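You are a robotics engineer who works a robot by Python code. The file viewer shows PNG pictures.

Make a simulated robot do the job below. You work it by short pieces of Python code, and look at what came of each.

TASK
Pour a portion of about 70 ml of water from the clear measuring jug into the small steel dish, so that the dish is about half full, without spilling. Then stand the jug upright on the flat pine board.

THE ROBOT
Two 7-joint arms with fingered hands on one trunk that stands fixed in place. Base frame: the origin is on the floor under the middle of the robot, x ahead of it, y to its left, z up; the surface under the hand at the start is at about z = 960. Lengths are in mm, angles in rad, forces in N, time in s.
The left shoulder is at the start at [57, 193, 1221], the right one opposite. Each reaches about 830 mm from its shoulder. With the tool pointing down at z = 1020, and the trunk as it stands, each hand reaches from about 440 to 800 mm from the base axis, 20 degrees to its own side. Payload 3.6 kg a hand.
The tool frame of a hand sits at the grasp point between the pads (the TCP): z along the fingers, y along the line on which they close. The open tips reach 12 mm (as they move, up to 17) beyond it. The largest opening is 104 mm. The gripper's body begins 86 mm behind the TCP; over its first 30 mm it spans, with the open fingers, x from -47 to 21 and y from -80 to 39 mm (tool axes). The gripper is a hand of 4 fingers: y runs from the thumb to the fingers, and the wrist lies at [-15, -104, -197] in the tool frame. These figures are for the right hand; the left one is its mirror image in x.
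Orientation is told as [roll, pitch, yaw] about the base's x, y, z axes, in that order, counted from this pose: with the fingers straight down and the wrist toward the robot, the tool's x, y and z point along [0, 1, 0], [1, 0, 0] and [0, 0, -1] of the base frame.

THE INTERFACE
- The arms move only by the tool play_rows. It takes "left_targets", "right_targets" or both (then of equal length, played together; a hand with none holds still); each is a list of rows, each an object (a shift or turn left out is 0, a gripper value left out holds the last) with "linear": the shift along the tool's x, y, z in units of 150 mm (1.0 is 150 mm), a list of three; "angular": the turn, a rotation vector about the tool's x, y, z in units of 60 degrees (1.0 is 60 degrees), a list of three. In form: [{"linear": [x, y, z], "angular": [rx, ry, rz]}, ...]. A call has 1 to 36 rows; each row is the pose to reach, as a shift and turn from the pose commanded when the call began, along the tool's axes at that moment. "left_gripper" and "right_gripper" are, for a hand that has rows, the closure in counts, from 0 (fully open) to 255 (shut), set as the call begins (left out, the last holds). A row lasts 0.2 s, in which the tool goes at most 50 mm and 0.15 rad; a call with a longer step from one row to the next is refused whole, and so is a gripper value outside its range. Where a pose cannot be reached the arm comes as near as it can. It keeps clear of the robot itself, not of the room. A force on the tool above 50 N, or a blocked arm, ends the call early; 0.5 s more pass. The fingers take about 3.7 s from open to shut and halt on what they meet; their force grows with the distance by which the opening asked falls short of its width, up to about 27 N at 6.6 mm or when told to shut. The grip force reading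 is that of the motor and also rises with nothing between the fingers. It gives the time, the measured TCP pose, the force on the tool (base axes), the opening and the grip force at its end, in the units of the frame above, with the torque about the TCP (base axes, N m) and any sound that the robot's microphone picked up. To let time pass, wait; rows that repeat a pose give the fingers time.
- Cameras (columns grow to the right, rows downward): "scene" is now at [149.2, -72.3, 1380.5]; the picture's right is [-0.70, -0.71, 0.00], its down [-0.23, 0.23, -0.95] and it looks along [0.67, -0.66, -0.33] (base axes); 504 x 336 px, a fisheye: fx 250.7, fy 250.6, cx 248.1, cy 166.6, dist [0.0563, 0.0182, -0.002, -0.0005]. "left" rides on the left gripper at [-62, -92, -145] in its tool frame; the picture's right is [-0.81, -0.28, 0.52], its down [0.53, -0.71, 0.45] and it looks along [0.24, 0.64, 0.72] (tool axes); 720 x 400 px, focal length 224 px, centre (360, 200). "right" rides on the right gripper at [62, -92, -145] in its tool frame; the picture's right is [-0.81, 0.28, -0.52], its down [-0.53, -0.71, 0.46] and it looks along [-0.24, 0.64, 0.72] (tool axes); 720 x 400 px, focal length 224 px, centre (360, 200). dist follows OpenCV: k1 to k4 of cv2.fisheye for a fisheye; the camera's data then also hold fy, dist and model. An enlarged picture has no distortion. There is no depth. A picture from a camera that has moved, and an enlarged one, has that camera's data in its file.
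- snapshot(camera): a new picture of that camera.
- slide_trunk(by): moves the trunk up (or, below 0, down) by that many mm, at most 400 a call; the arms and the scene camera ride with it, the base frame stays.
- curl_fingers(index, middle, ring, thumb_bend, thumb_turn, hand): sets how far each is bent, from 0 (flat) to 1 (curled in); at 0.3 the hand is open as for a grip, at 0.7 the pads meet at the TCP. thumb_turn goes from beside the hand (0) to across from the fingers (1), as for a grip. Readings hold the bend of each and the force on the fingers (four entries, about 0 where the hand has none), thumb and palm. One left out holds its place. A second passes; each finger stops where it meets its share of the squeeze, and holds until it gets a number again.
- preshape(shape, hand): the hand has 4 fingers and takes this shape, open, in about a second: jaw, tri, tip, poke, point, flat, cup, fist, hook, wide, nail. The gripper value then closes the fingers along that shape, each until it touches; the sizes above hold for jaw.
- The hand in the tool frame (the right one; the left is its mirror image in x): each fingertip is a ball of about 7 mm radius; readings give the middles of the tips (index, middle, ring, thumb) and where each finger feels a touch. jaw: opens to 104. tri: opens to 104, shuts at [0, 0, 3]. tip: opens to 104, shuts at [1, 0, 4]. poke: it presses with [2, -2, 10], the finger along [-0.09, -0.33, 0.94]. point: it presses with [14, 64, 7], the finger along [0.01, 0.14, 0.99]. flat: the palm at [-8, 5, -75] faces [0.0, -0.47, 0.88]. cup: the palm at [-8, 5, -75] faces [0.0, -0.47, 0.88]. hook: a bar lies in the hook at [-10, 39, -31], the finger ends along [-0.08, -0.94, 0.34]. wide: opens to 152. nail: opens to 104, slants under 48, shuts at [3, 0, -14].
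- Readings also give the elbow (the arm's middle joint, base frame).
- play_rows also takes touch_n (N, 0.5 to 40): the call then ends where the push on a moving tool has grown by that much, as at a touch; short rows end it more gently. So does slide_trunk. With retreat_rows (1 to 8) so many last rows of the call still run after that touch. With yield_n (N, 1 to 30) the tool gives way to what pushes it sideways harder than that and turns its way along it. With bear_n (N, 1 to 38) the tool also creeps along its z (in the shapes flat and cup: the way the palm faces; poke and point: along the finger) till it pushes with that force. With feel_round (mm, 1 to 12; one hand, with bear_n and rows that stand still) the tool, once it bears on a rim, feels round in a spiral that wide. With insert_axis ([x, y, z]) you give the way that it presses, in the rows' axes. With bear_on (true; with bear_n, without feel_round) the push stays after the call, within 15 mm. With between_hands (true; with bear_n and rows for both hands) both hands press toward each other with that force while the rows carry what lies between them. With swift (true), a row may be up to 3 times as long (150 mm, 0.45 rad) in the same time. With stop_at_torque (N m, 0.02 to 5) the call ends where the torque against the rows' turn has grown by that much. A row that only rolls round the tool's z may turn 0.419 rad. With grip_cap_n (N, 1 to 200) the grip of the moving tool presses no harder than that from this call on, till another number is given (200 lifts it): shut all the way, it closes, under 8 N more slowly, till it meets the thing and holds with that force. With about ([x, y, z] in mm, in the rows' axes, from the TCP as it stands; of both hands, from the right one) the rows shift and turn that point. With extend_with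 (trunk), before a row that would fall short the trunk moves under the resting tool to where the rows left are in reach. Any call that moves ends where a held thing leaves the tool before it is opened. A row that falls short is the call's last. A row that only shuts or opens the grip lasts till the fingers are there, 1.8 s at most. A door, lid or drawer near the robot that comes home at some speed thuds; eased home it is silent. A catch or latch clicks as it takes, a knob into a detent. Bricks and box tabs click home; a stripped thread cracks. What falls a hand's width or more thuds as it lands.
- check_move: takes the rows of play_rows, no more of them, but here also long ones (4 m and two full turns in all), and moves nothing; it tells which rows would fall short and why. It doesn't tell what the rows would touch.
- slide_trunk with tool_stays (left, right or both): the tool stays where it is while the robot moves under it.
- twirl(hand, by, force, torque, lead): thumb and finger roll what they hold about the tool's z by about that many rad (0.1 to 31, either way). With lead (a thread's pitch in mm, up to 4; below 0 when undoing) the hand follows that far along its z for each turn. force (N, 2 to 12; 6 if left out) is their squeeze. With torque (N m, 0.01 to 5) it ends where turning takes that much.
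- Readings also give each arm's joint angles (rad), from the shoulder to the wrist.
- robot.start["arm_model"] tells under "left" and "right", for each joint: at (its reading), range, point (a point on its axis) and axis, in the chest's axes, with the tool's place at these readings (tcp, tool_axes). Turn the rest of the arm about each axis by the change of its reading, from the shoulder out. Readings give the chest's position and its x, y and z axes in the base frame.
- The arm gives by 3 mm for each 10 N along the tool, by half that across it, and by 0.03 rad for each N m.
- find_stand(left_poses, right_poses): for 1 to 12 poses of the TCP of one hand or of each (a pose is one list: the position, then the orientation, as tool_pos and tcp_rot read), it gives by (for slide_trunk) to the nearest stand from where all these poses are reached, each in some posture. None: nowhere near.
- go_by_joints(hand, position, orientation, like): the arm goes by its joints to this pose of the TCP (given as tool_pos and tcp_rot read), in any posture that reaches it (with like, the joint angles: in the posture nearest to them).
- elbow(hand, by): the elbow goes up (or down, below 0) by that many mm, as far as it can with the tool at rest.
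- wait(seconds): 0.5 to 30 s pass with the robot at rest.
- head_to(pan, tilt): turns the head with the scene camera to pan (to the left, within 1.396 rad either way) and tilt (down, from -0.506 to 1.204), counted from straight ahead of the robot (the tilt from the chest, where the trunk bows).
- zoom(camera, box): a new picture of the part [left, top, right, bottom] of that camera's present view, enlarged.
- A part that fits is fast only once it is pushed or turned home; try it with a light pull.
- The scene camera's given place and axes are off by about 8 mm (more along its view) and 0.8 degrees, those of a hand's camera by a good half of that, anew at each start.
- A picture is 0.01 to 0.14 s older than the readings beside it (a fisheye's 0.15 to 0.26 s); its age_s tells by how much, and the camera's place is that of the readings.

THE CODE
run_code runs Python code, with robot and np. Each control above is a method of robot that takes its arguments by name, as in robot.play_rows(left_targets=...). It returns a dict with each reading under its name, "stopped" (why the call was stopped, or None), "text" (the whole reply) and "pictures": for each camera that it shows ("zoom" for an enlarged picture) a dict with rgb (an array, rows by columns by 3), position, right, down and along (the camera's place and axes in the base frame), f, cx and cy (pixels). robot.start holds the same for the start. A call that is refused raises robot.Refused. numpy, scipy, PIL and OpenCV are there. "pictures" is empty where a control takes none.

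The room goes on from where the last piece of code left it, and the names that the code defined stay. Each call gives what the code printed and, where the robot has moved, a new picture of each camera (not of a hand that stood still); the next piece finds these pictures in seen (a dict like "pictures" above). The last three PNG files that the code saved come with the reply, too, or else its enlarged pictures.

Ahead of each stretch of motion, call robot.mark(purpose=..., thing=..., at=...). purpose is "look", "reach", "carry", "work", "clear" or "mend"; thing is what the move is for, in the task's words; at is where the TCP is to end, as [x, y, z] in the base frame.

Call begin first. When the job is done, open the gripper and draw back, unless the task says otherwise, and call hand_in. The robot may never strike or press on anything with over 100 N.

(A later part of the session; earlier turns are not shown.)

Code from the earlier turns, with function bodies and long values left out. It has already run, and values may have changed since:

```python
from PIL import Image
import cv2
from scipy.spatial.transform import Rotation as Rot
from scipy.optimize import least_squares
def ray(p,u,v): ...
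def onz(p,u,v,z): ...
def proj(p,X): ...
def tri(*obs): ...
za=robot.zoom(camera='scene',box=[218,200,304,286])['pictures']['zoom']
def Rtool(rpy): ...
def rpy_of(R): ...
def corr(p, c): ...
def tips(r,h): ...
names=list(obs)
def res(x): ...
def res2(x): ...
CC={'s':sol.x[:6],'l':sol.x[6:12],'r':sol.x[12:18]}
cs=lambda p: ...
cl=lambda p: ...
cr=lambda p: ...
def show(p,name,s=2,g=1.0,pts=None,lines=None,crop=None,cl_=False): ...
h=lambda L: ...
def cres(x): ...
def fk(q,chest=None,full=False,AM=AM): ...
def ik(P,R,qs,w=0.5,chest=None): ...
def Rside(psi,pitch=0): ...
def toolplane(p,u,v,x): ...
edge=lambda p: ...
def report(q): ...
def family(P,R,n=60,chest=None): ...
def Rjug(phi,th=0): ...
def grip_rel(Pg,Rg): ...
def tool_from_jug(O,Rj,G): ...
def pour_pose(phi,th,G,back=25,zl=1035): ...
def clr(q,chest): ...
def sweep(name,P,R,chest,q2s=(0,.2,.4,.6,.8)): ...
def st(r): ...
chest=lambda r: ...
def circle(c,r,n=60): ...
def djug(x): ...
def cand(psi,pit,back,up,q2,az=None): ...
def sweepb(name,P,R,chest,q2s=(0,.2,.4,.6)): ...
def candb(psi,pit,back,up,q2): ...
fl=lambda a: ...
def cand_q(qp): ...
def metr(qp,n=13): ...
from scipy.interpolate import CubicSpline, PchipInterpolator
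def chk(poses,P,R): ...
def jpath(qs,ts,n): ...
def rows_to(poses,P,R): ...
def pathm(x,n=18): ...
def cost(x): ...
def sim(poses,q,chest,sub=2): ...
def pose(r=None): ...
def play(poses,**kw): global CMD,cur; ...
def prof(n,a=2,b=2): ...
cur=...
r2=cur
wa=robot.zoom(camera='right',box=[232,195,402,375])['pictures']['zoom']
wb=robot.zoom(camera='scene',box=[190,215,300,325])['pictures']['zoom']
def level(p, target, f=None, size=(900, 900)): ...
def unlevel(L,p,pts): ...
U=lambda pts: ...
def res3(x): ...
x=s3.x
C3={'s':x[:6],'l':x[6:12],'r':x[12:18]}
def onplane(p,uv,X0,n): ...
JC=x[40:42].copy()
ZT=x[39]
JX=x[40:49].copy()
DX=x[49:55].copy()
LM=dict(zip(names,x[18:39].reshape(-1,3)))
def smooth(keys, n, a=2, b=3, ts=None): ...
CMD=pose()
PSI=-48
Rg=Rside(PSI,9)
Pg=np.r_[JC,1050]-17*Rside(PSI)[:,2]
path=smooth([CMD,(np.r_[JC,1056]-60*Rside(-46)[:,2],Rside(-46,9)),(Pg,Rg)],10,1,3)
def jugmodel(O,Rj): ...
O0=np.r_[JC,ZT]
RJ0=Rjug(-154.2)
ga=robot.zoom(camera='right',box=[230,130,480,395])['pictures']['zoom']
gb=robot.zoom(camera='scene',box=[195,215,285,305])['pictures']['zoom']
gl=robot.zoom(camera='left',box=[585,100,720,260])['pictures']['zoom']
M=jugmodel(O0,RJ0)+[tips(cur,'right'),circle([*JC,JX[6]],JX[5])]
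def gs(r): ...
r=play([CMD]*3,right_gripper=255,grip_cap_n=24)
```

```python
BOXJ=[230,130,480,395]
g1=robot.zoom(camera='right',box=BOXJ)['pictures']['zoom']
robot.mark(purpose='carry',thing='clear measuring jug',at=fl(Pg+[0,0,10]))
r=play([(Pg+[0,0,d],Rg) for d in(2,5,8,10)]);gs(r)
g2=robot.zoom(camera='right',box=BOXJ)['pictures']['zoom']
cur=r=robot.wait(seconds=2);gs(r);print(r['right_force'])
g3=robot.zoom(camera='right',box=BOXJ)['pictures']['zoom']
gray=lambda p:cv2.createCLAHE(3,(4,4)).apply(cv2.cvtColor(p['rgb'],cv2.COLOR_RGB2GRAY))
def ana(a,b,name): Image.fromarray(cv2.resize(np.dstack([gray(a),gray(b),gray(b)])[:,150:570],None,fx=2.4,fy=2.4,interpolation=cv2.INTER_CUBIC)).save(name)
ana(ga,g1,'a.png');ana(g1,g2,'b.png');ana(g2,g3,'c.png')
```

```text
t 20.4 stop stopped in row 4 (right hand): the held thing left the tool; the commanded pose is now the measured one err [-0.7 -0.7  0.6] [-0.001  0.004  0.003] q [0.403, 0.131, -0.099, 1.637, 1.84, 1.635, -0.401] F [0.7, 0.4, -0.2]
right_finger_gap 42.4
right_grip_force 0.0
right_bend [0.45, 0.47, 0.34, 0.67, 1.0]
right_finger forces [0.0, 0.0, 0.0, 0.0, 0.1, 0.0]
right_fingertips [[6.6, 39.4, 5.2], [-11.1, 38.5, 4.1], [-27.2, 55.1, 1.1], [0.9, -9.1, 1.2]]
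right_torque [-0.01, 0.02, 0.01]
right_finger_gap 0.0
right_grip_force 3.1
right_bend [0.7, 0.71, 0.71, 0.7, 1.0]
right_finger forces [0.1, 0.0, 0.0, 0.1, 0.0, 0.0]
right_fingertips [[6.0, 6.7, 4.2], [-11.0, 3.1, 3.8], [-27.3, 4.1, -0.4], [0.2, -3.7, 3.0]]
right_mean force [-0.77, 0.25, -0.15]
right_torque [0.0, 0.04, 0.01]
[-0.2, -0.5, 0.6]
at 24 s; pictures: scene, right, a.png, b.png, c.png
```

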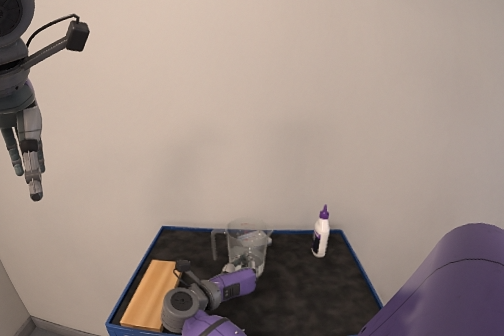

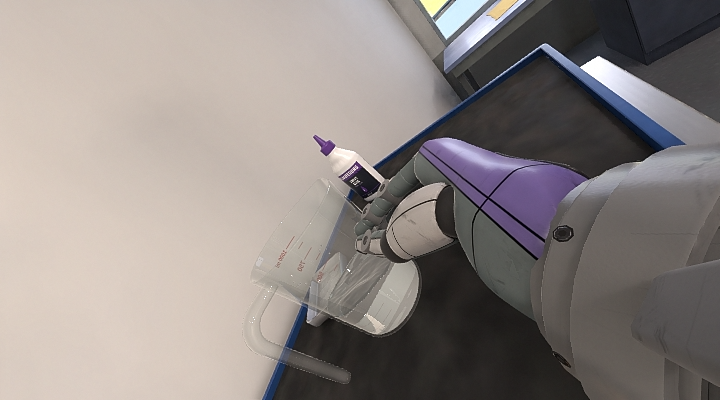

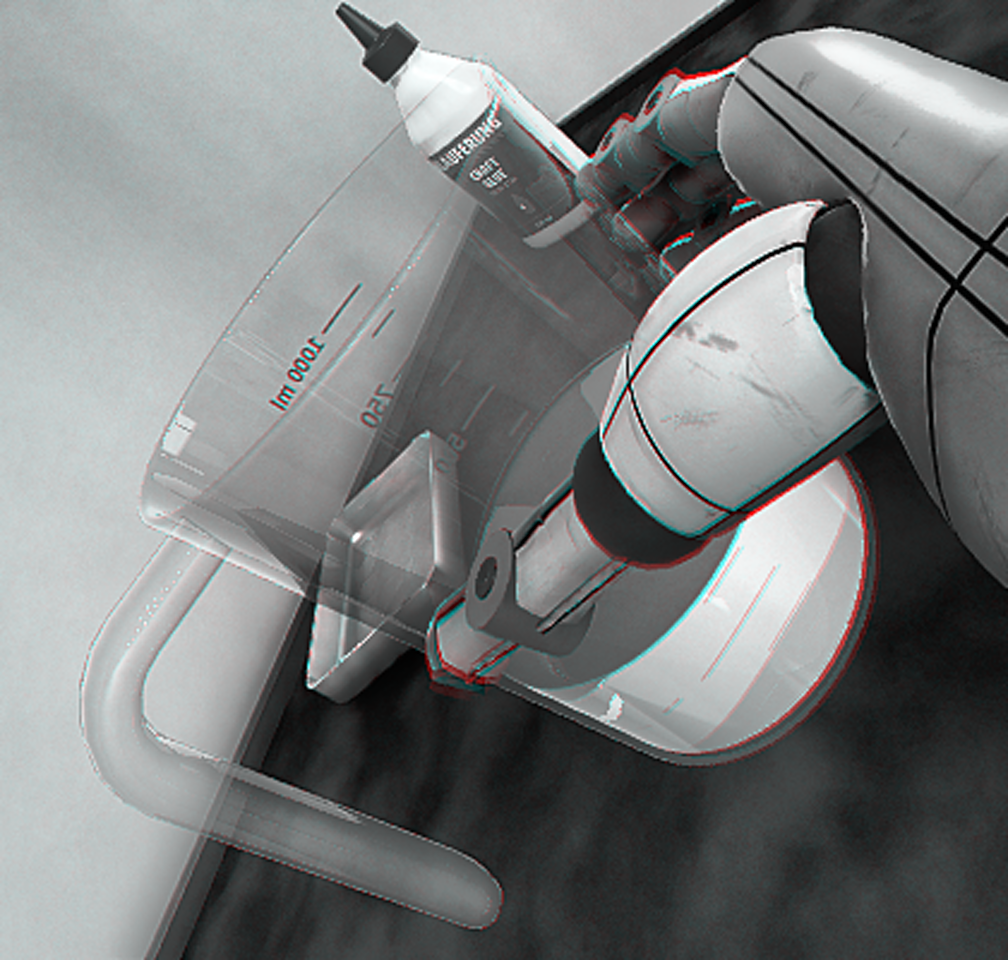

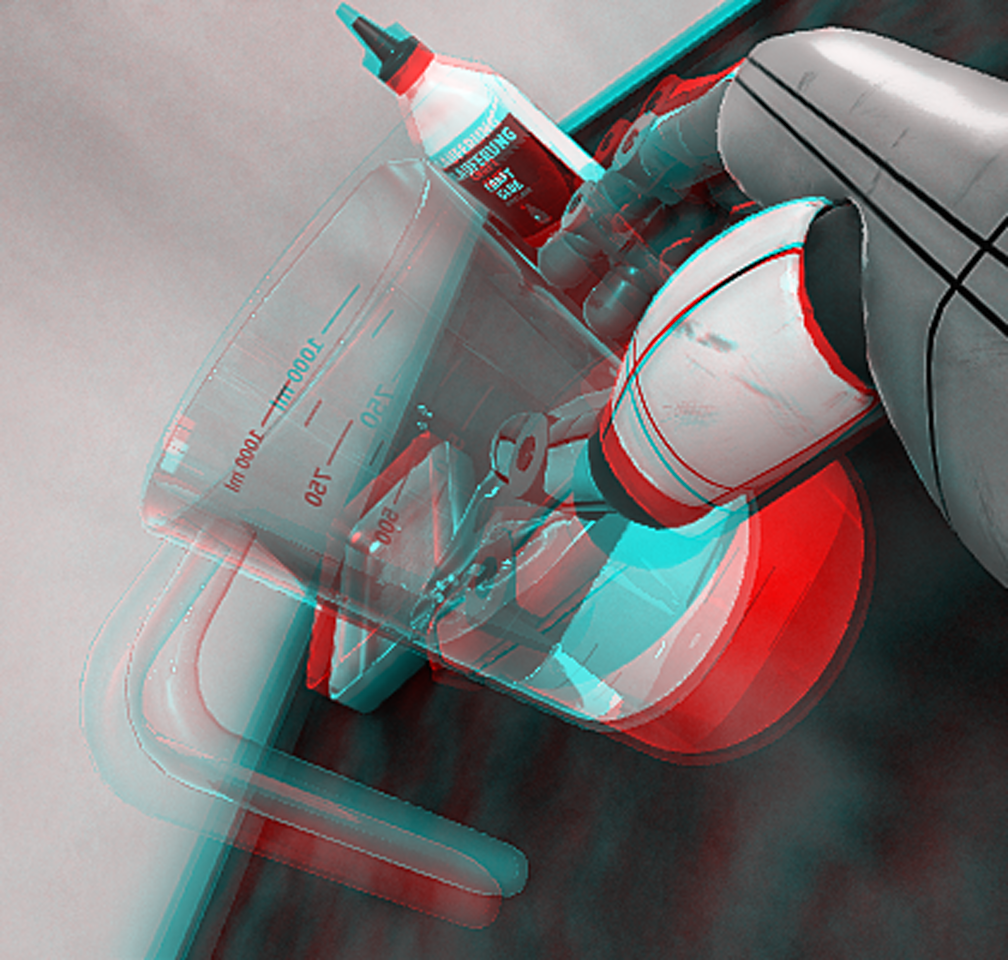

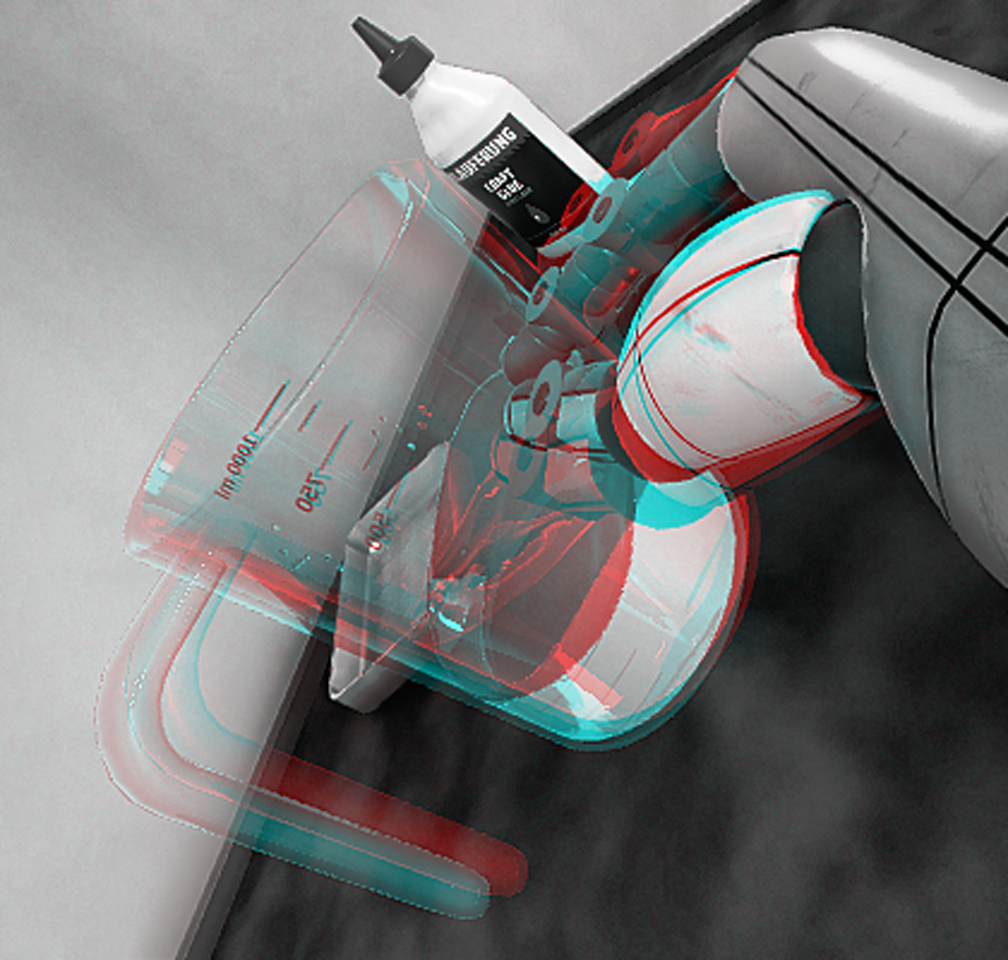

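```python
cur=r=robot.wait(seconds=4)
ha=robot.zoom(camera='right',box=[232,165,440,390])['pictures']['zoom']
hb=robot.zoom(camera='scene',box=[200,205,285,290])['pictures']['zoom']
hl=robot.zoom(camera='left',box=[585,80,720,230])['pictures']['zoom']
def dishpts(z=None,inset=0,DXv=None):
    d=DX if DXv is None else DXv
    a=np.array([np.cos(d[2]),np.sin(d[2]),0]);b=np.array([-a[1],a[0],0]);c=np.r_[d[:2],d[5] if z is None else z];t=np.linspace(-.85,.85,14)[:,None];L=d[3]/2-inset;W=d[4]/2-inset
    return np.r_[c+t*L*a+W*b,c+t*L*a-W*b,c+L*a+t*W*b,c-L*a+t*W*b]
haL=level(cr(ha),[495,-465,1040],1000,(1100,1000))
show(haL,'a.png',1,.8,pts=[dishpts()],cl_=True);show(cs(hb),'b.png',2,.8,pts=[dishpts()],cl_=True);show(cl(hl),'c.png',2,.7,pts=[dishpts()],cl_=True);gs(r)
```

```text
right_finger_gap 0.0
right_grip_force 3.0
right_bend [0.7, 0.71, 0.71, 0.7, 1.0]
right_finger forces [0.0, 0.0, 0.0, 0.1, 0.0, 0.0]
right_fingertips [[6.0, 6.7, 4.2], [-11.0, 3.1, 3.8], [-27.3, 4.1, -0.4], [0.2, -3.7, 3.0]]
right_mean force [0.06, -0.04, 0.09]
right_torque [0.02, -0.02, 0.01]
at 31 s; pictures: scene, a.png, b.png, c.png
```

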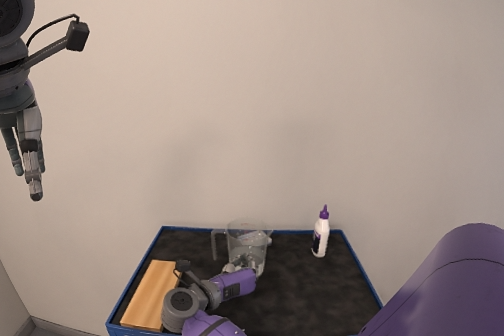

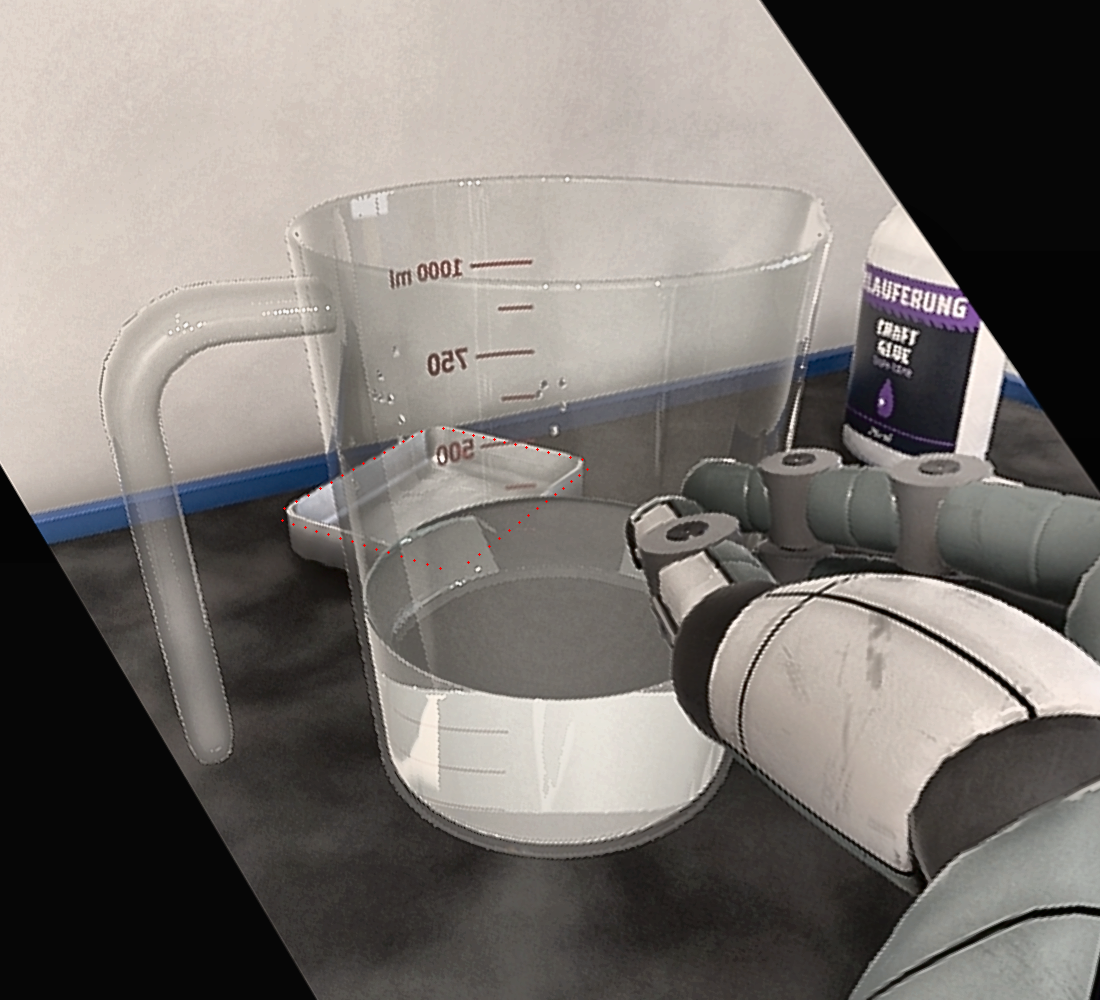

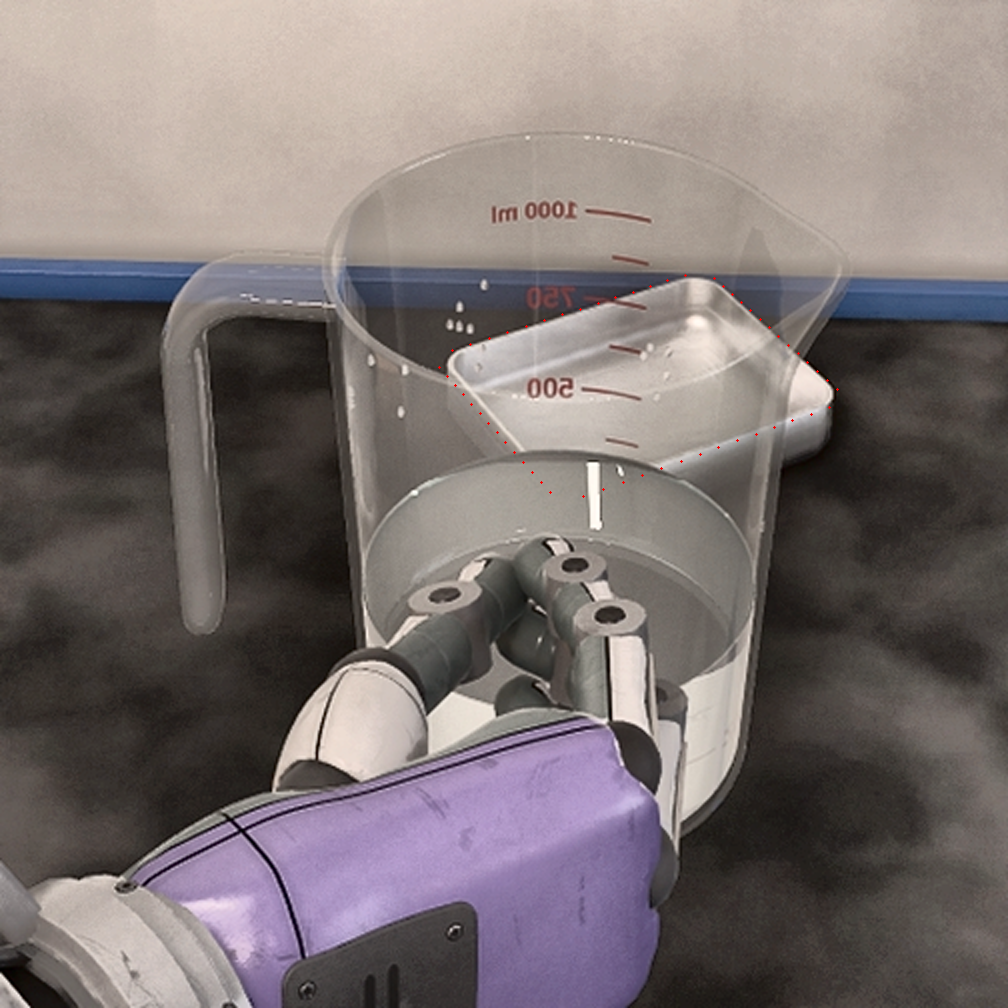

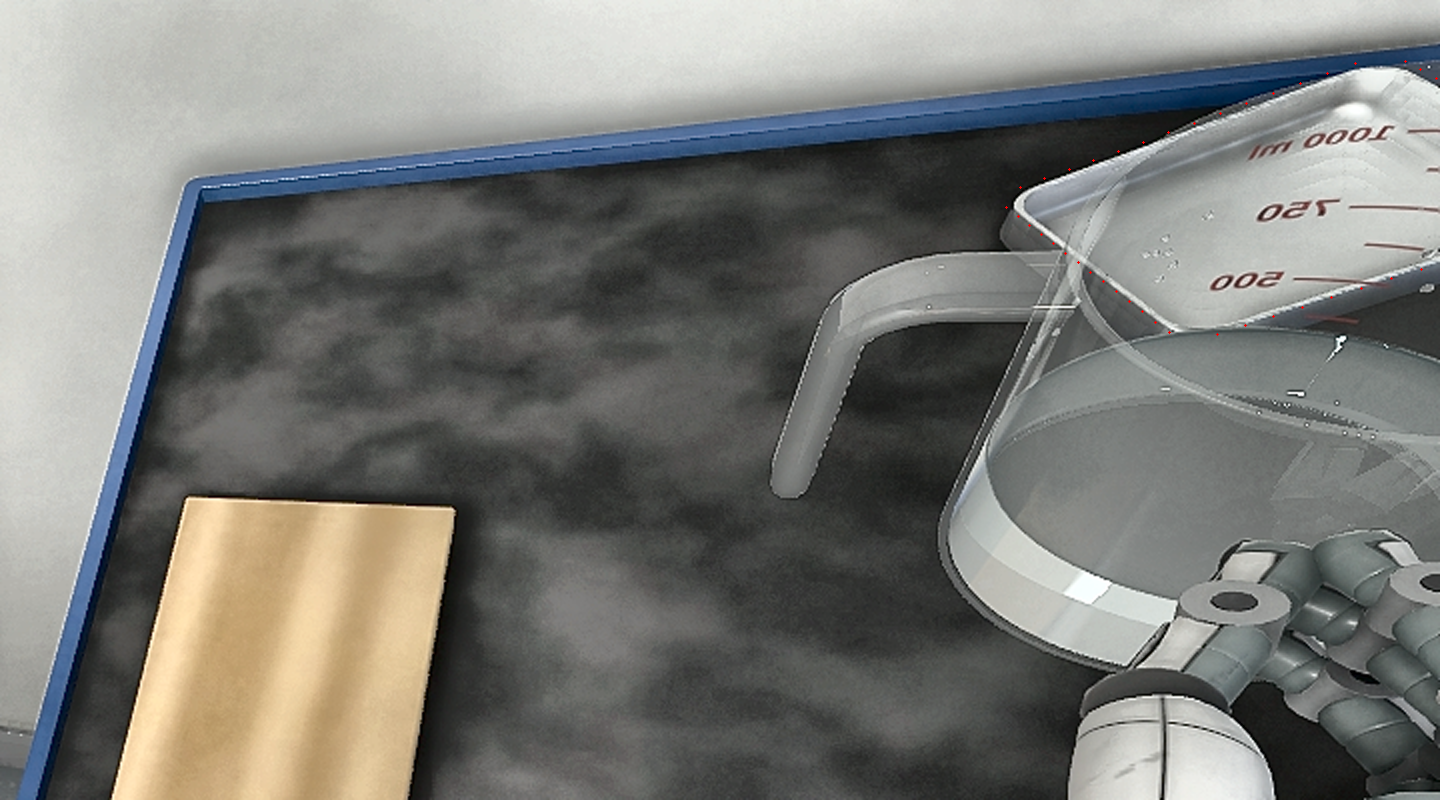

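```python
RIM2=[(haL,[(286,235),(330,199),(430,181),(550,175),(340,268),(450,287),(560,291),(680,284)]),(cs(hb),h([(321,265),(350,200),(430,152),(540,131),(640,140),(350,335),(440,385),(540,403)]))]
BOT2=[(haL,[(385,775),(420,822),(490,853),(560,859),(640,844),(705,800)]),(cl(hl),h([(939,540),(965,596),(1040,650),(1100,668)]))]
WAT2=[(haL,[(364,600),(400,541),(470,507),(560,497),(620,503),(400,662),(480,693),(560,699),(640,690)]),(cs(hb),h([(364,570),(410,497),(490,459),(560,451),(650,464),(720,510),(755,585),(725,662)])),(cl(hl),h([(986,465),(1020,530),(1100,578),(1080,364),(1250,328),(1380,345)]))]
def cres2(x):
    cx,cy,zw=x;r=[]
    for Gs,R_,z in((RIM2,JX[2],JX[3]),(BOT2,JX[4],ZT+1),(WAT2,JX[5],zw)):
        for p,L in Gs:
            for uv in L:
                o,d=ray(p,*uv);X=o+d*(z-o[2])/d[2];n=X[:2]-[cx,cy];e=np.linalg.norm(n)-R_;n/=np.linalg.norm(n);r.append(e/np.hypot(1,n@d[:2]/d[2]))
    return np.array(r)
s=least_squares(cres2,[500,-465,1011]);print(s.x,s.fun.std(),JX[6]);J2=s.x[:2].copy()
he=tri((haL,212,742),(cs(hb),101,306),(cl(hl),394,242));print(he);d=he[0][:2]-J2;HA=np.degrees(np.arctan2(d[1],d[0]));print(np.hypot(*d),HA)
O2=np.r_[J2,ZT];Rh=Rjug(HA)
def hp(p,L,O,Rh): 
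    for uv in L: print((Rh.T@(onplane(p,uv,O,Rh[:,1])-O))[[0,2]].round(1),end=' ')
    d=Rh.T@ray(p,*L[0])[1];print('view',d)
hp(cs(hb),h([(167,430),(213,430),(178,580),(224,580),(203,636),(300,252),(300,318),(180,292),(215,325)]),O2,Rh)
hp(haL,[(120,500),(176,500),(175,690),(222,690),(212,765),(260,280),(260,338),(125,322),(172,366)],O2,Rh)
hp(corr(wa,CC['r']),U([(168,430),(218,430),(198,590),(251,590),(232,661),(280,275),(280,324),(178,305),(213,335)]),O0,Rjug(25.8))
hp(cl(hl),h([(800,370),(853,370),(775,465),(817,465),(788,499),(1000,252),(1000,322)]),O2,Rh)
hp(cs(za),h([(90,350),(160,350),(100,500),(168,500),(133,571),(230,140),(230,216)]),O0,Rjug(25.8))
```

```text
[ 494.778 -473.885 1010.793] 0.8814866447593127 1011.3293675537238
(array([ 556.755, -404.762,  999.558]), [0.4, 0.7, 0.9])
92.83976040163417 48.12004209242752
[99.2 92.8] [87.6 92.6] [98.1 47.1] [86.2 46.9] [92.2 29.5] [ 64.5 144.2] [ 65.  125.2] [ 94.4 133.1] [ 86.1 123.5] view [ 0.111 -0.804 -0.584]
[101.1  99.9] [91.  97.2] [98.3 53.7] [88.8 49.9] [93.8 31. ] [ 68.7 138.1] [ 70.2 126.9] [ 94.1 133.9] [ 87.4 124.3] view [-0.11  -0.906 -0.408]
[99.2 94.7] [86.2 95.1] [97.4 47.6] [82.6 48.2] [90.5 24.9] [ 66.1 135.8] [ 67.3 123.6] [ 92.2 127.9] [ 84.4 120.4] view [ 0.355 -0.861 -0.364]
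[102.6 101.6] [ 90.9 100.4] [98.9 48. ] [88.7 47.7] [91.9 26.3] [ 73.4 150.5] [ 65.9 120.1] view [-0.15  -0.596 -0.789]
[102.   82.7] [84.8 86.8] [100.4  43.6] [83.4 48.1] [92.4 26.5] [ 67.7 142.4] [ 67.8 124.1] view [ 0.377 -0.746 -0.549]
at 31 s; pictures: none, as the robot has not moved
```

```python
P,R=pose();print(proj(cs(seen['scene']),P+R@[0,20,-40]),proj(cl(r2['pictures'].get('left',seen.get('left',hl))),P+R@[0,20,-40]))
fa=robot.zoom(camera='scene',box=[212,255,268,305])['pictures']['zoom']
fb=robot.zoom(camera='left',box=[640,185,720,275])['pictures']['zoom']
fc=robot.zoom(camera='right',box=[345,145,445,265])['pictures']['zoom']
show(cs(fa),'a.png',2,.75,pts=[tips(cur,'right')]);show(cl(fb),'b.png',2,.65,pts=[tips(cur,'right')]);show(cr(fc),'c.png',2,.7,pts=[tips(cur,'right')])
```

```text
[[250.614 266.369]] [[726.229 214.078]]
at 31 s; pictures: a.png, b.png, c.png
```

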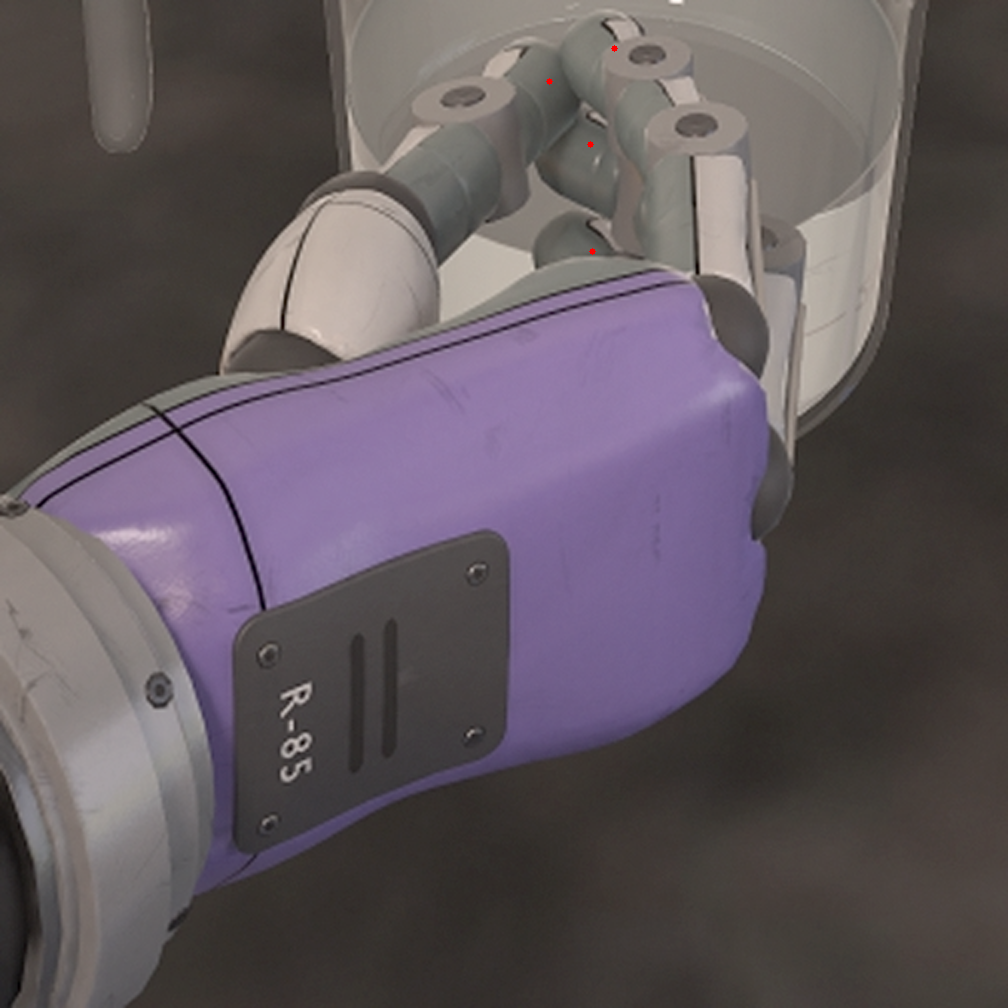

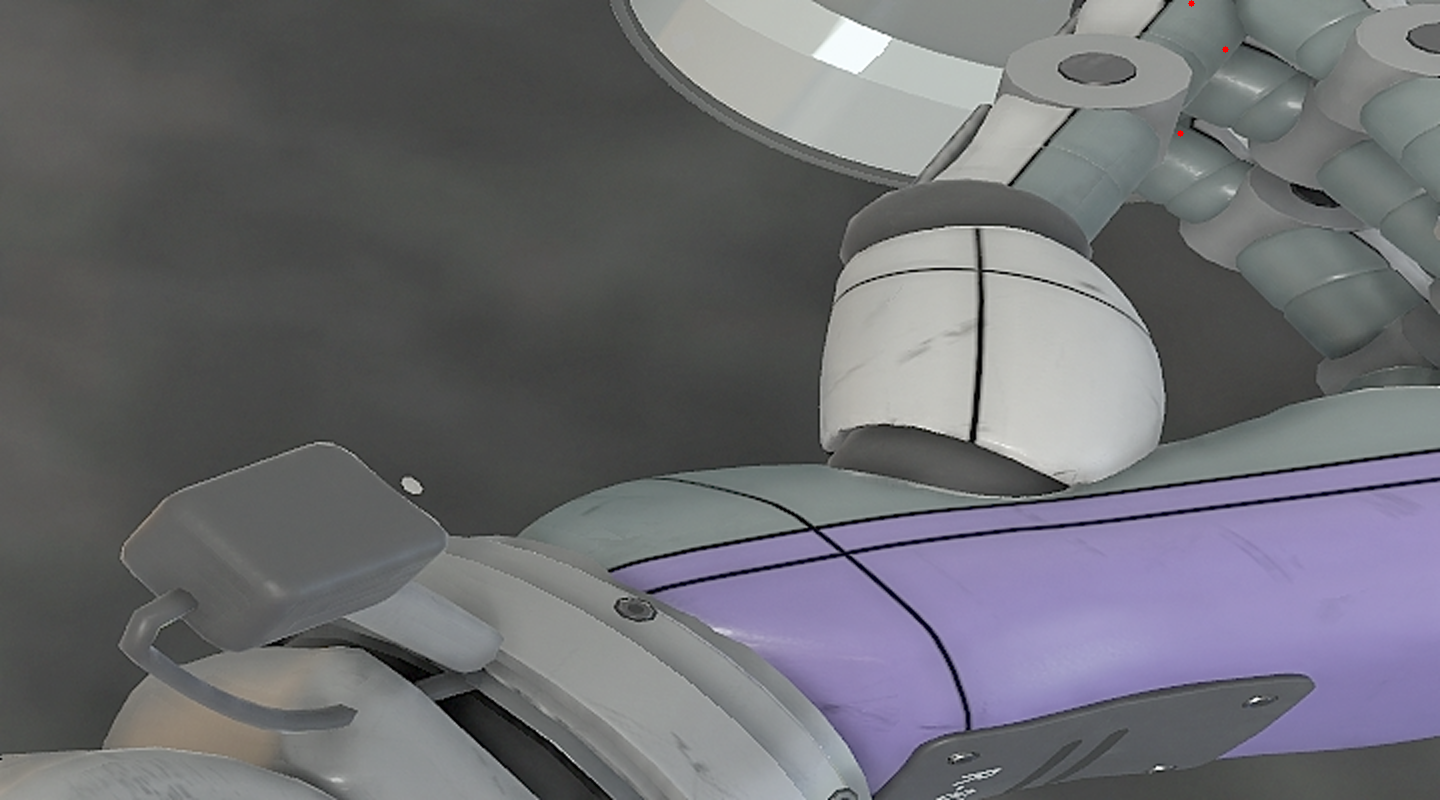

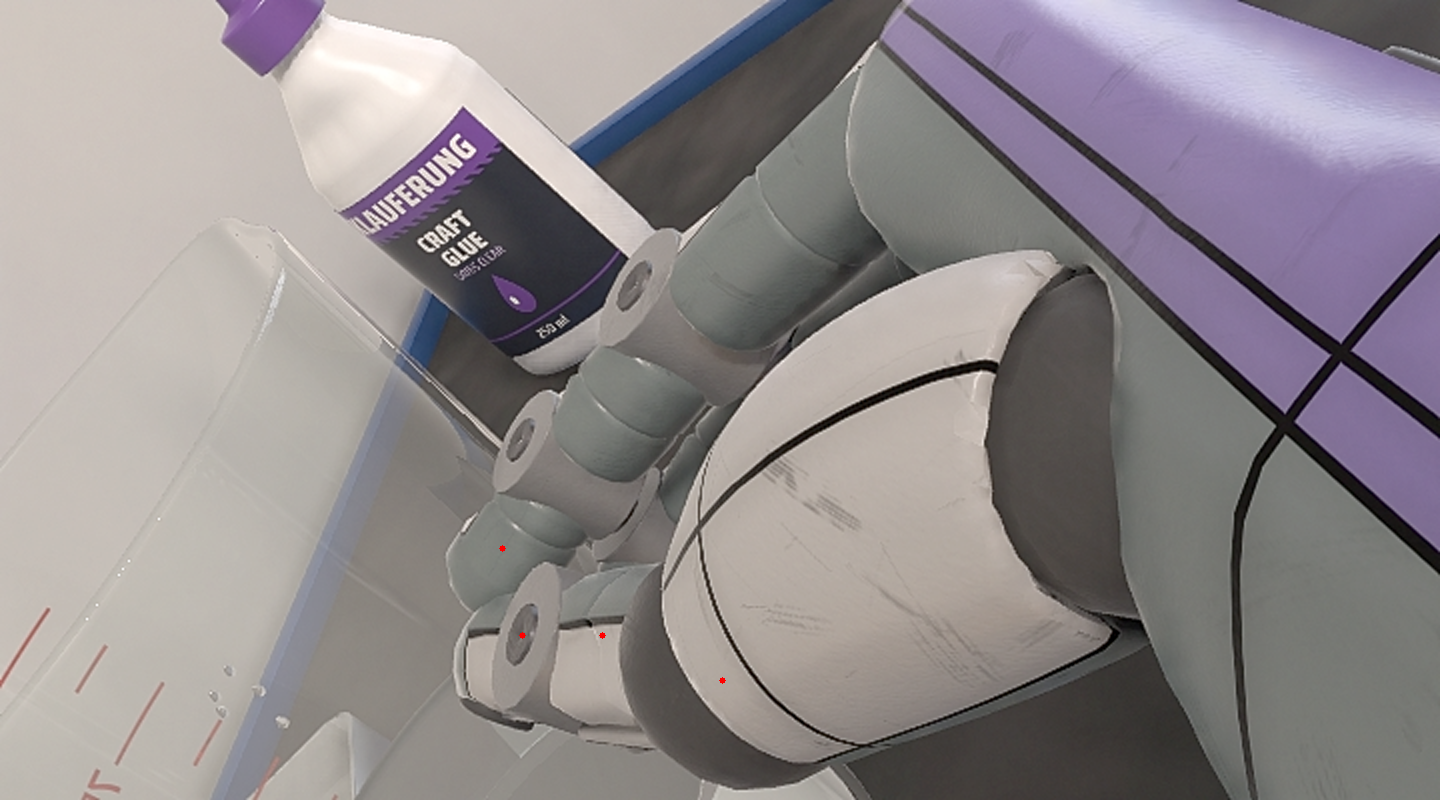

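```python
def T(X,r=None): P,R=pose(r);return (np.array(X)-P)@R
for n,a,b in [('iPIP',(697,125),(632,285)),('iDIP',(646,55),(521,440)),('tIP',(462,96),(524,634))]:
    X,e=tri((cs(fa),*h([a])[0]),(cr(fc),*h([b])[0]));print(n,T(X),e)
def tp(p,uv,x,r=None):
    P,R=pose(r);return T(onplane(p,uv,P+R[:,0]*x,R[:,0]),r)
for n,uv,x_ in [('iMCP',(712,335),12),('mPIP',(760,236),-1),('mMCP',(742,480),-11),('palm edge1',(600,257),10),('palm edge2',(480,295),12),('palmback',(640,330),20)]: print(n,tp(cs(fa),h([uv])[0],x_))
print('wide open');
for n,uv,x_ in [('iPIP',(771,613),18),('iDIP',(802,560),16),('mPIP',(832,703),-1),('mDIP',(833,628),-3)]: print(n,tp(cs(wb),h([uv])[0],x_,r2))
def plan_view(p,P,R,x,name,lim=(-110,130,-150,60),s=4,extra=None):
    ys=np.arange(lim[0],lim[1],1/s);zs=np.arange(lim[3],lim[2],-1/s);Y,Z=np.meshgrid(ys,zs)
    uv=proj(p,P+np.c_[0*Y.ravel()+x,Y.ravel(),Z.ravel()]@R.T).astype(np.float32)
    im=cv2.remap(p['rgb'],uv[:,0].reshape(Y.shape),uv[:,1].reshape(Y.shape),cv2.INTER_CUBIC);im=(255*(im/255.)**.75).astype(np.uint8)
    for y in range(-100,lim[1],20):
        for z in range(-140,lim[3],20): cv2.circle(im,(int((y-lim[0])*s),int((lim[3]-z)*s)),4 if y==z==0 else 2,(255,255,0),-1)
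    if extra is not None:
        for X in (extra-P)@R: cv2.circle(im,(int((X[1]-lim[0])*s),int((lim[3]-X[2])*s)),1,(255,0,0),-1)
    Image.fromarray(im).save(name)
plan_view(cs(fa),*pose(),14,'a.png');plan_view(cs(gb),np.array([451.0,-419.7,1050.2]),Rtool([1.405,-0.003,-2.405]),14,'b.png')
CH=chest(cur)
BAR=np.r_[J2+93*Rh[:2,0],1066]
for psi in(-30,-42,-55):
    Rq=Rside(psi,3);Pq=BAR-Rq@[0,12,-55];sweep(f'fist {psi}',Pq,Rq,CH,(0,.2,.4))
    Gq=(Rjug(HA-180).T@(Pq-O2),Rjug(HA-180).T@Rq)
    for phi in(-104,-120,-135): sweep(f' pour {phi}',*pour_pose(phi,62,Gq),CH,(0,.3))
```

```text
iPIP [ 15.481  22.072 -32.425] [0.6, 0.6]
iDIP [13.191 12.695 -9.245] [0.5, 0.5]
tIP [  8.272 -15.782 -16.222] [0.3, 0.3]
iMCP [ 12.     27.015 -81.429]
mPIP [ -1.     32.226 -35.734]
mMCP [-11.     31.65  -79.994]
palm edge1 [ 10.      9.691 -61.037]
palm edge2 [ 12.     -6.277 -75.167]
palmback [ 20.     17.643 -93.468]
wide open
iPIP [ 18.     56.892 -46.135]
iDIP [ 16.     68.747 -24.211]
mPIP [ -1.     70.589 -52.507]
mDIP [ -3.     77.139 -23.931]
fist -30 [ 610. -422. 1063.]
    0.0 [ 0.73  0.    0.14  1.08  1.59  1.05 -0.15] clr 88 [ 204. -198. 1063.] [ 491. -232. 1058.]
    0.0 [ 0.74  0.2  -0.21  1.08  1.92  1.26 -0.11] clr 88 [ 202. -249. 1068.] [ 491. -232. 1058.]
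    0.0 [ 0.83  0.4  -0.63  1.08  2.27  1.47  0.01] clr 88 [ 212. -299. 1094.] [ 491. -232. 1058.]
 pour -104 [ 657. -445. 1180.]
    0.1 [ 1.13 -0.22  0.94  1.47  2.85  0.91 -1.19] clr 210 [ 276. -149. 1151.] [ 456. -361. 1232.]
    0.2 [ 1.13 -0.21  0.94  1.47  2.85  0.91 -1.18] clr 209 [ 276. -150. 1150.] [ 457. -361. 1232.]
 pour -120 [ 691. -474. 1180.]
    0.0 [ 1.1   0.    0.55  1.13  2.45  0.81 -0.34] clr 194 [ 277. -209. 1146.] [ 521. -338. 1232.]
    0.0 [1.01 0.3  0.03 1.13 2.74 0.99 0.03] clr 172 [ 253. -287. 1136.] [ 521. -338. 1232.]
 pour -135 [ 714. -509. 1180.]
    0.0 [1.57 0.03 1.51 0.43 0.74 0.57 0.54] clr 262 [ 316. -231. 1265.] [ 585. -333. 1232.]
    0.0 [ 1.38  0.3  -0.28  0.43  2.53  0.93  0.57] clr 262 [ 301. -278. 1235.] [ 585. -333. 1232.]
fist -42 [ 606. -432. 1063.]
    0.0 [0.9  0.   0.14 0.78 1.51 1.28 0.  ] clr 88 [ 243. -198. 1100.] [ 529. -222. 1058.]
    0.0 [ 0.93  0.2  -0.39  0.78  2.02  1.49  0.04] clr 88 [ 244. -245. 1108.] [ 529. -222. 1058.]
    0.0 [ 1.14  0.4  -1.19  0.78  2.76  1.7   0.26] clr 88 [ 263. -290. 1153.] [ 529. -222. 1058.]
 pour -104 [ 659. -451. 1170.]
    0.0 [ 1.03  0.    0.54  1.38  2.74  1.15 -0.69] clr 185 [ 266. -209. 1129.] [ 481. -351. 1261.]
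    0.0 [ 0.97  0.13  0.36  1.38  2.85  1.2  -0.53] clr 168 [ 253. -243. 1118.] [ 481. -351. 1261.]
 pour -120 [ 691. -480. 1170.]
    0.0 [ 1.24  0.    0.61  0.96  2.27  0.97 -0.25] clr 227 [ 297. -210. 1186.] [ 547. -335. 1261.]
    0.0 [ 1.15  0.3  -0.02  0.96  2.75  1.18  0.06] clr 205 [ 276. -285. 1173.] [ 547. -335. 1261.]
 pour -135 [ 713. -515. 1170.]
    14.4 [1.59 0.16 1.15 0.2  1.22 0.85 0.46] clr 289 [ 311. -269. 1282.] [ 591. -339. 1259.]
    14.4 [1.54 0.24 0.   0.19 2.36 0.95 0.49] clr 289 [ 311. -269. 1282.] [ 591. -339. 1259.]
fist -55 [ 598. -443. 1063.]
    8.4 [1.22 0.01 0.45 0.19 1.18 1.47 0.29] clr 94 [ 294. -208. 1181.] [ 559. -221. 1064.]
    8.4 [ 1.23  0.1  -0.64  0.19  2.27  1.57  0.3 ] clr 94 [ 294. -208. 1181.] [ 559. -221. 1064.]
    8.4 [ 1.25  0.13 -1.04  0.2   2.67  1.6   0.33] clr 94 [ 294. -208. 1181.] [ 559. -221. 1064.]
 pour -104 [ 659. -457. 1159.]
    0.0 [ 1.17  0.    0.56  1.21  2.52  1.29 -0.59] clr 211 [ 288. -209. 1166.] [ 513. -345. 1286.]
    0.0 [ 1.08  0.25  0.16  1.21  2.85  1.41 -0.33] clr 187 [ 267. -274. 1151.] [ 513. -345. 1286.]
 pour -120 [ 690. -486. 1159.]
    0.0 [ 1.52  0.    1.02  0.61  1.74  1.01 -0.13] clr 296 [ 317. -219. 1262.] [ 580. -339. 1286.]
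    0.0 [ 1.38  0.3  -0.13  0.61  2.8   1.28  0.13] clr 267 [ 300. -282. 1236.] [ 580. -339. 1286.]
 pour -135 [ 710. -520. 1159.]
    36.5 [1.62 0.18 1.   0.19 1.52 1.01 0.34] clr 309 [ 311. -274. 1293.] [ 590. -348. 1279.]
    36.6 [1.57 0.24 0.21 0.19 2.3  1.08 0.37] clr 309 [ 311. -274. 1293.] [ 590. -348. 1279.]
at 31 s; pictures: a.png, b.png
```

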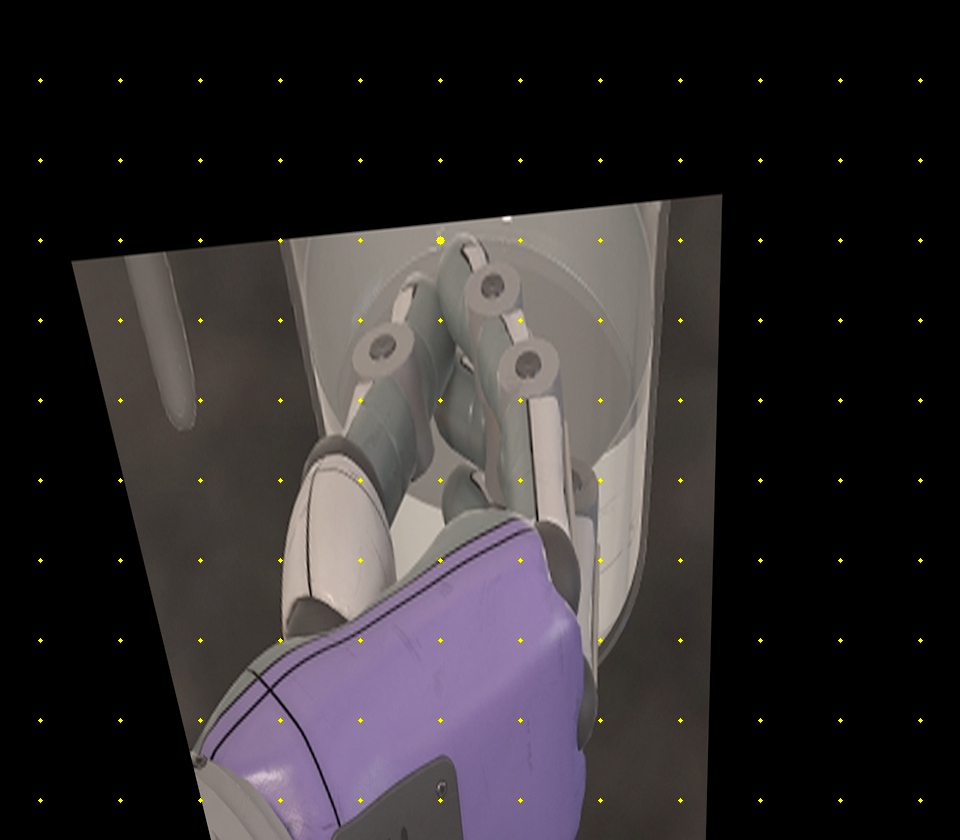

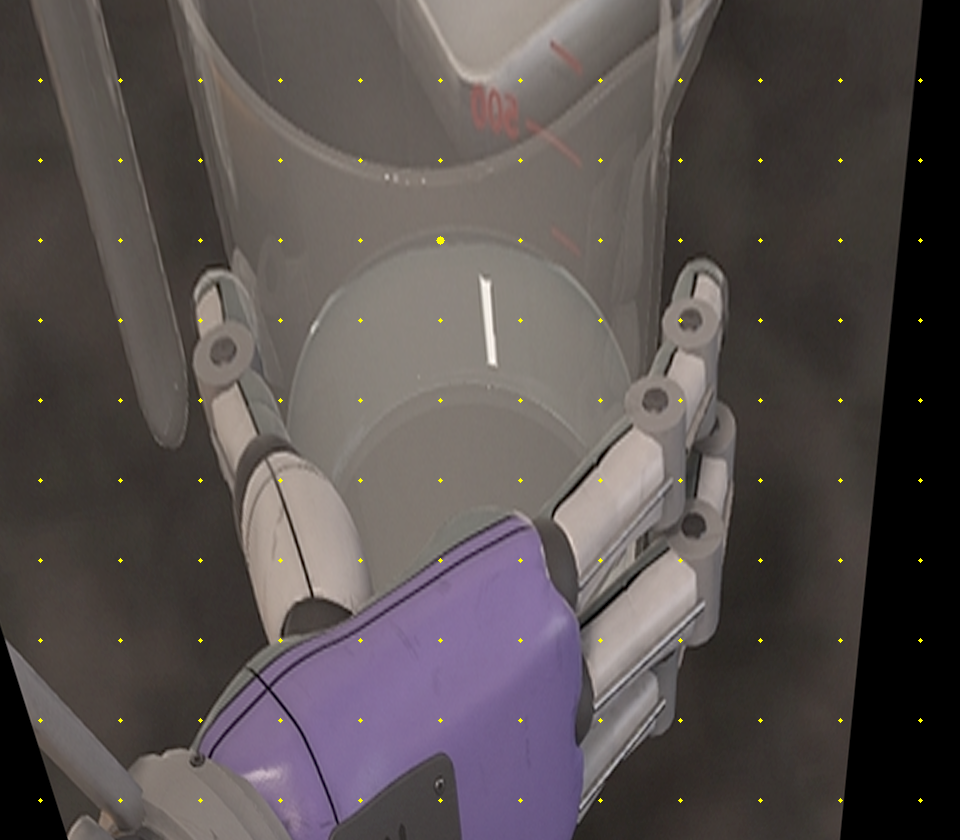

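```python
def rot2(p,c,a):
    p=np.array(p,float)-c;s_,c_=np.sin(a),np.cos(a);return np.c_[p[:,0]*c_+p[:,1]*s_,-p[:,0]*s_+p[:,1]*c_]+c
def fing(bi,bm):
    I=rot2([[27.3,-76.3],[22,-32.4],[12.7,-9.2],[6.7,4.2]],np.array([27.3,-76.3]),np.radians(100*(.7-bi)))
    Mi=rot2([[30,-79],[32,-33],[15,-8],[3.1,3.8]],np.array([30,-79.]),np.radians(100*(.71-bm)))
    out=[]
    for F_ in(I,Mi):
        for k,(ra,rb_) in enumerate(((10,8),(8,7.3),(7.3,7))):
            for t in np.linspace(0,1,8): out.append([*(F_[k]+t*(F_[k+1]-F_[k])),ra+t*(rb_-ra)])
    for t in np.linspace(0,1,10): out.append([*(np.array([17,-72])+t*np.array([-40,-26])),10])
    return np.array(out)
def clear2(Fg,bar,beta):
    n=np.array([np.sin(np.radians(beta)),np.cos(np.radians(beta))]);t=np.array([-n[1],n[0]]);d=Fg[:,:2]-bar
    q=np.c_[np.abs(d@n)-1.2,np.abs(d@t)-8];cb=(np.linalg.norm(np.maximum(q,0),axis=1)+np.minimum(q.max(1),0)-4-Fg[:,2]).min()
    cw=(np.linalg.norm(d-93*n,axis=1)-56.3-Fg[:,2]).min();return cb,cw
for bi,bm in((.55,.55),(.55,.6),(.6,.66),(.62,.62)):
    Fg=fing(bi,bm);print(bi,bm)
    for z in(30,15,0,-15,-30,-40,-48):
        row=[]
        for beta in(70,80,90,100):
            ys=np.arange(-30,40,.5);c=[min(clear2(Fg,np.array([y,z]),beta)) for y in ys];i=int(np.argmax(c));row.append(f'{beta}: y={ys[i]:5.1f} c={c[i]:4.1f}')
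        print('  ',z,' | '.join(row))
```

```text
0.55 0.55
   30 70: y= -0.5 c=16.9 | 80: y=  3.5 c=14.3 | 90: y=  8.0 c=11.6 | 100: y= 13.0 c= 8.7
   15 70: y=  2.0 c= 9.8 | 80: y=  5.0 c= 8.4 | 90: y=  8.5 c= 6.2 | 100: y= 12.5 c= 3.2
   0 70: y=  7.5 c= 7.4 | 80: y=  9.5 c= 6.2 | 90: y= 11.0 c= 3.5 | 100: y= 14.0 c=-0.6
   -15 70: y= 12.0 c= 4.7 | 80: y= 13.5 c= 4.5 | 90: y= 15.5 c= 2.3 | 100: y= 17.0 c=-0.5
   -30 70: y= 14.5 c= 2.1 | 80: y= 16.0 c= 1.8 | 90: y= 17.5 c= 1.7 | 100: y= 17.0 c= 0.6
   -40 70: y= 15.5 c=-0.6 | 80: y= 16.0 c=-0.3 | 90: y= 16.5 c= 0.7 | 100: y= 16.5 c= 2.1
   -48 70: y= 16.0 c=-2.7 | 80: y= 16.0 c=-1.6 | 90: y= 15.0 c= 0.4 | 100: y= 14.0 c= 2.2
0.55 0.6
   30 70: y= -4.5 c=14.3 | 80: y=  0.0 c=11.3 | 90: y=  4.0 c= 9.3 | 100: y=  7.5 c= 7.7
   15 70: y= -2.0 c= 6.5 | 80: y=  0.5 c= 5.0 | 90: y=  2.5 c= 4.3 | 100: y=  6.5 c= 1.6
   0 70: y=  4.0 c= 4.6 | 80: y=  4.0 c= 4.2 | 90: y=  5.0 c= 2.0 | 100: y=  8.5 c=-2.7
   -15 70: y= 10.0 c= 6.2 | 80: y=  9.5 c= 5.3 | 90: y= 11.5 c= 2.3 | 100: y= 13.5 c=-0.1
   -30 70: y= 12.5 c= 4.1 | 80: y= 14.0 c= 3.7 | 90: y= 15.5 c= 3.6 | 100: y= 15.0 c= 2.6
   -40 70: y= 13.5 c= 1.2 | 80: y= 14.5 c= 1.4 | 90: y= 14.5 c= 2.7 | 100: y= 14.5 c= 4.0
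   -48 70: y= 14.0 c=-1.0 | 80: y= 14.0 c= 0.4 | 90: y= 13.0 c= 2.2 | 100: y= 12.0 c= 2.7
0.6 0.66
   30 70: y= 39.5 c=14.4 | 80: y= 39.5 c=13.2 | 90: y= 39.5 c=12.2 | 100: y= 39.5 c=11.4
   15 70: y= 39.5 c= 8.1 | 80: y= 39.5 c= 7.2 | 90: y= 39.5 c= 5.8 | 100: y= 39.5 c= 4.6
   0 70: y= -4.5 c= 3.6 | 80: y= 39.5 c= 3.3 | 90: y= 39.5 c= 2.0 | 100: y= 39.5 c= 0.7
   -15 70: y=  2.0 c= 5.0 | 80: y=  2.5 c= 3.3 | 90: y=  5.0 c= 0.4 | 100: y=  7.0 c=-2.0
   -30 70: y=  8.5 c= 4.8 | 80: y= 10.0 c= 4.1 | 90: y= 11.0 c= 3.5 | 100: y= 10.5 c= 2.7
   -40 70: y= 10.0 c= 2.0 | 80: y= 11.0 c= 2.6 | 90: y= 11.0 c= 3.9 | 100: y= 11.0 c= 3.9
   -48 70: y= 11.0 c= 0.4 | 80: y= 10.5 c= 1.8 | 90: y=  9.5 c= 3.2 | 100: y= 10.0 c= 3.5
0.62 0.62
   30 70: y=-11.0 c=17.2 | 80: y= 39.5 c=15.7 | 90: y= 39.5 c=14.6 | 100: y= 39.5 c=13.7
   15 70: y= -8.5 c= 9.8 | 80: y= 39.5 c= 7.5 | 90: y= 39.5 c= 6.5 | 100: y= 39.5 c= 5.6
   0 70: y= -1.5 c= 7.0 | 80: y=  0.0 c= 4.9 | 90: y=  2.5 c= 1.2 | 100: y= 39.5 c=-2.2
   -15 70: y=  4.5 c= 5.2 | 80: y=  6.5 c= 3.8 | 90: y=  8.5 c= 0.5 | 100: y= 10.0 c=-2.1
   -30 70: y=  9.0 c= 2.9 | 80: y= 11.0 c= 2.2 | 90: y= 11.5 c= 1.0 | 100: y= 11.0 c= 0.3
   -40 70: y= 11.0 c= 0.3 | 80: y= 12.0 c= 0.8 | 90: y= 12.0 c= 1.8 | 100: y= 11.5 c= 1.8
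   -48 70: y= 12.0 c=-1.5 | 80: y= 12.0 c= 0.1 | 90: y= 11.0 c= 2.0 | 100: y= 10.5 c= 2.6
at 31 s; pictures: none, as the robot has not moved
```

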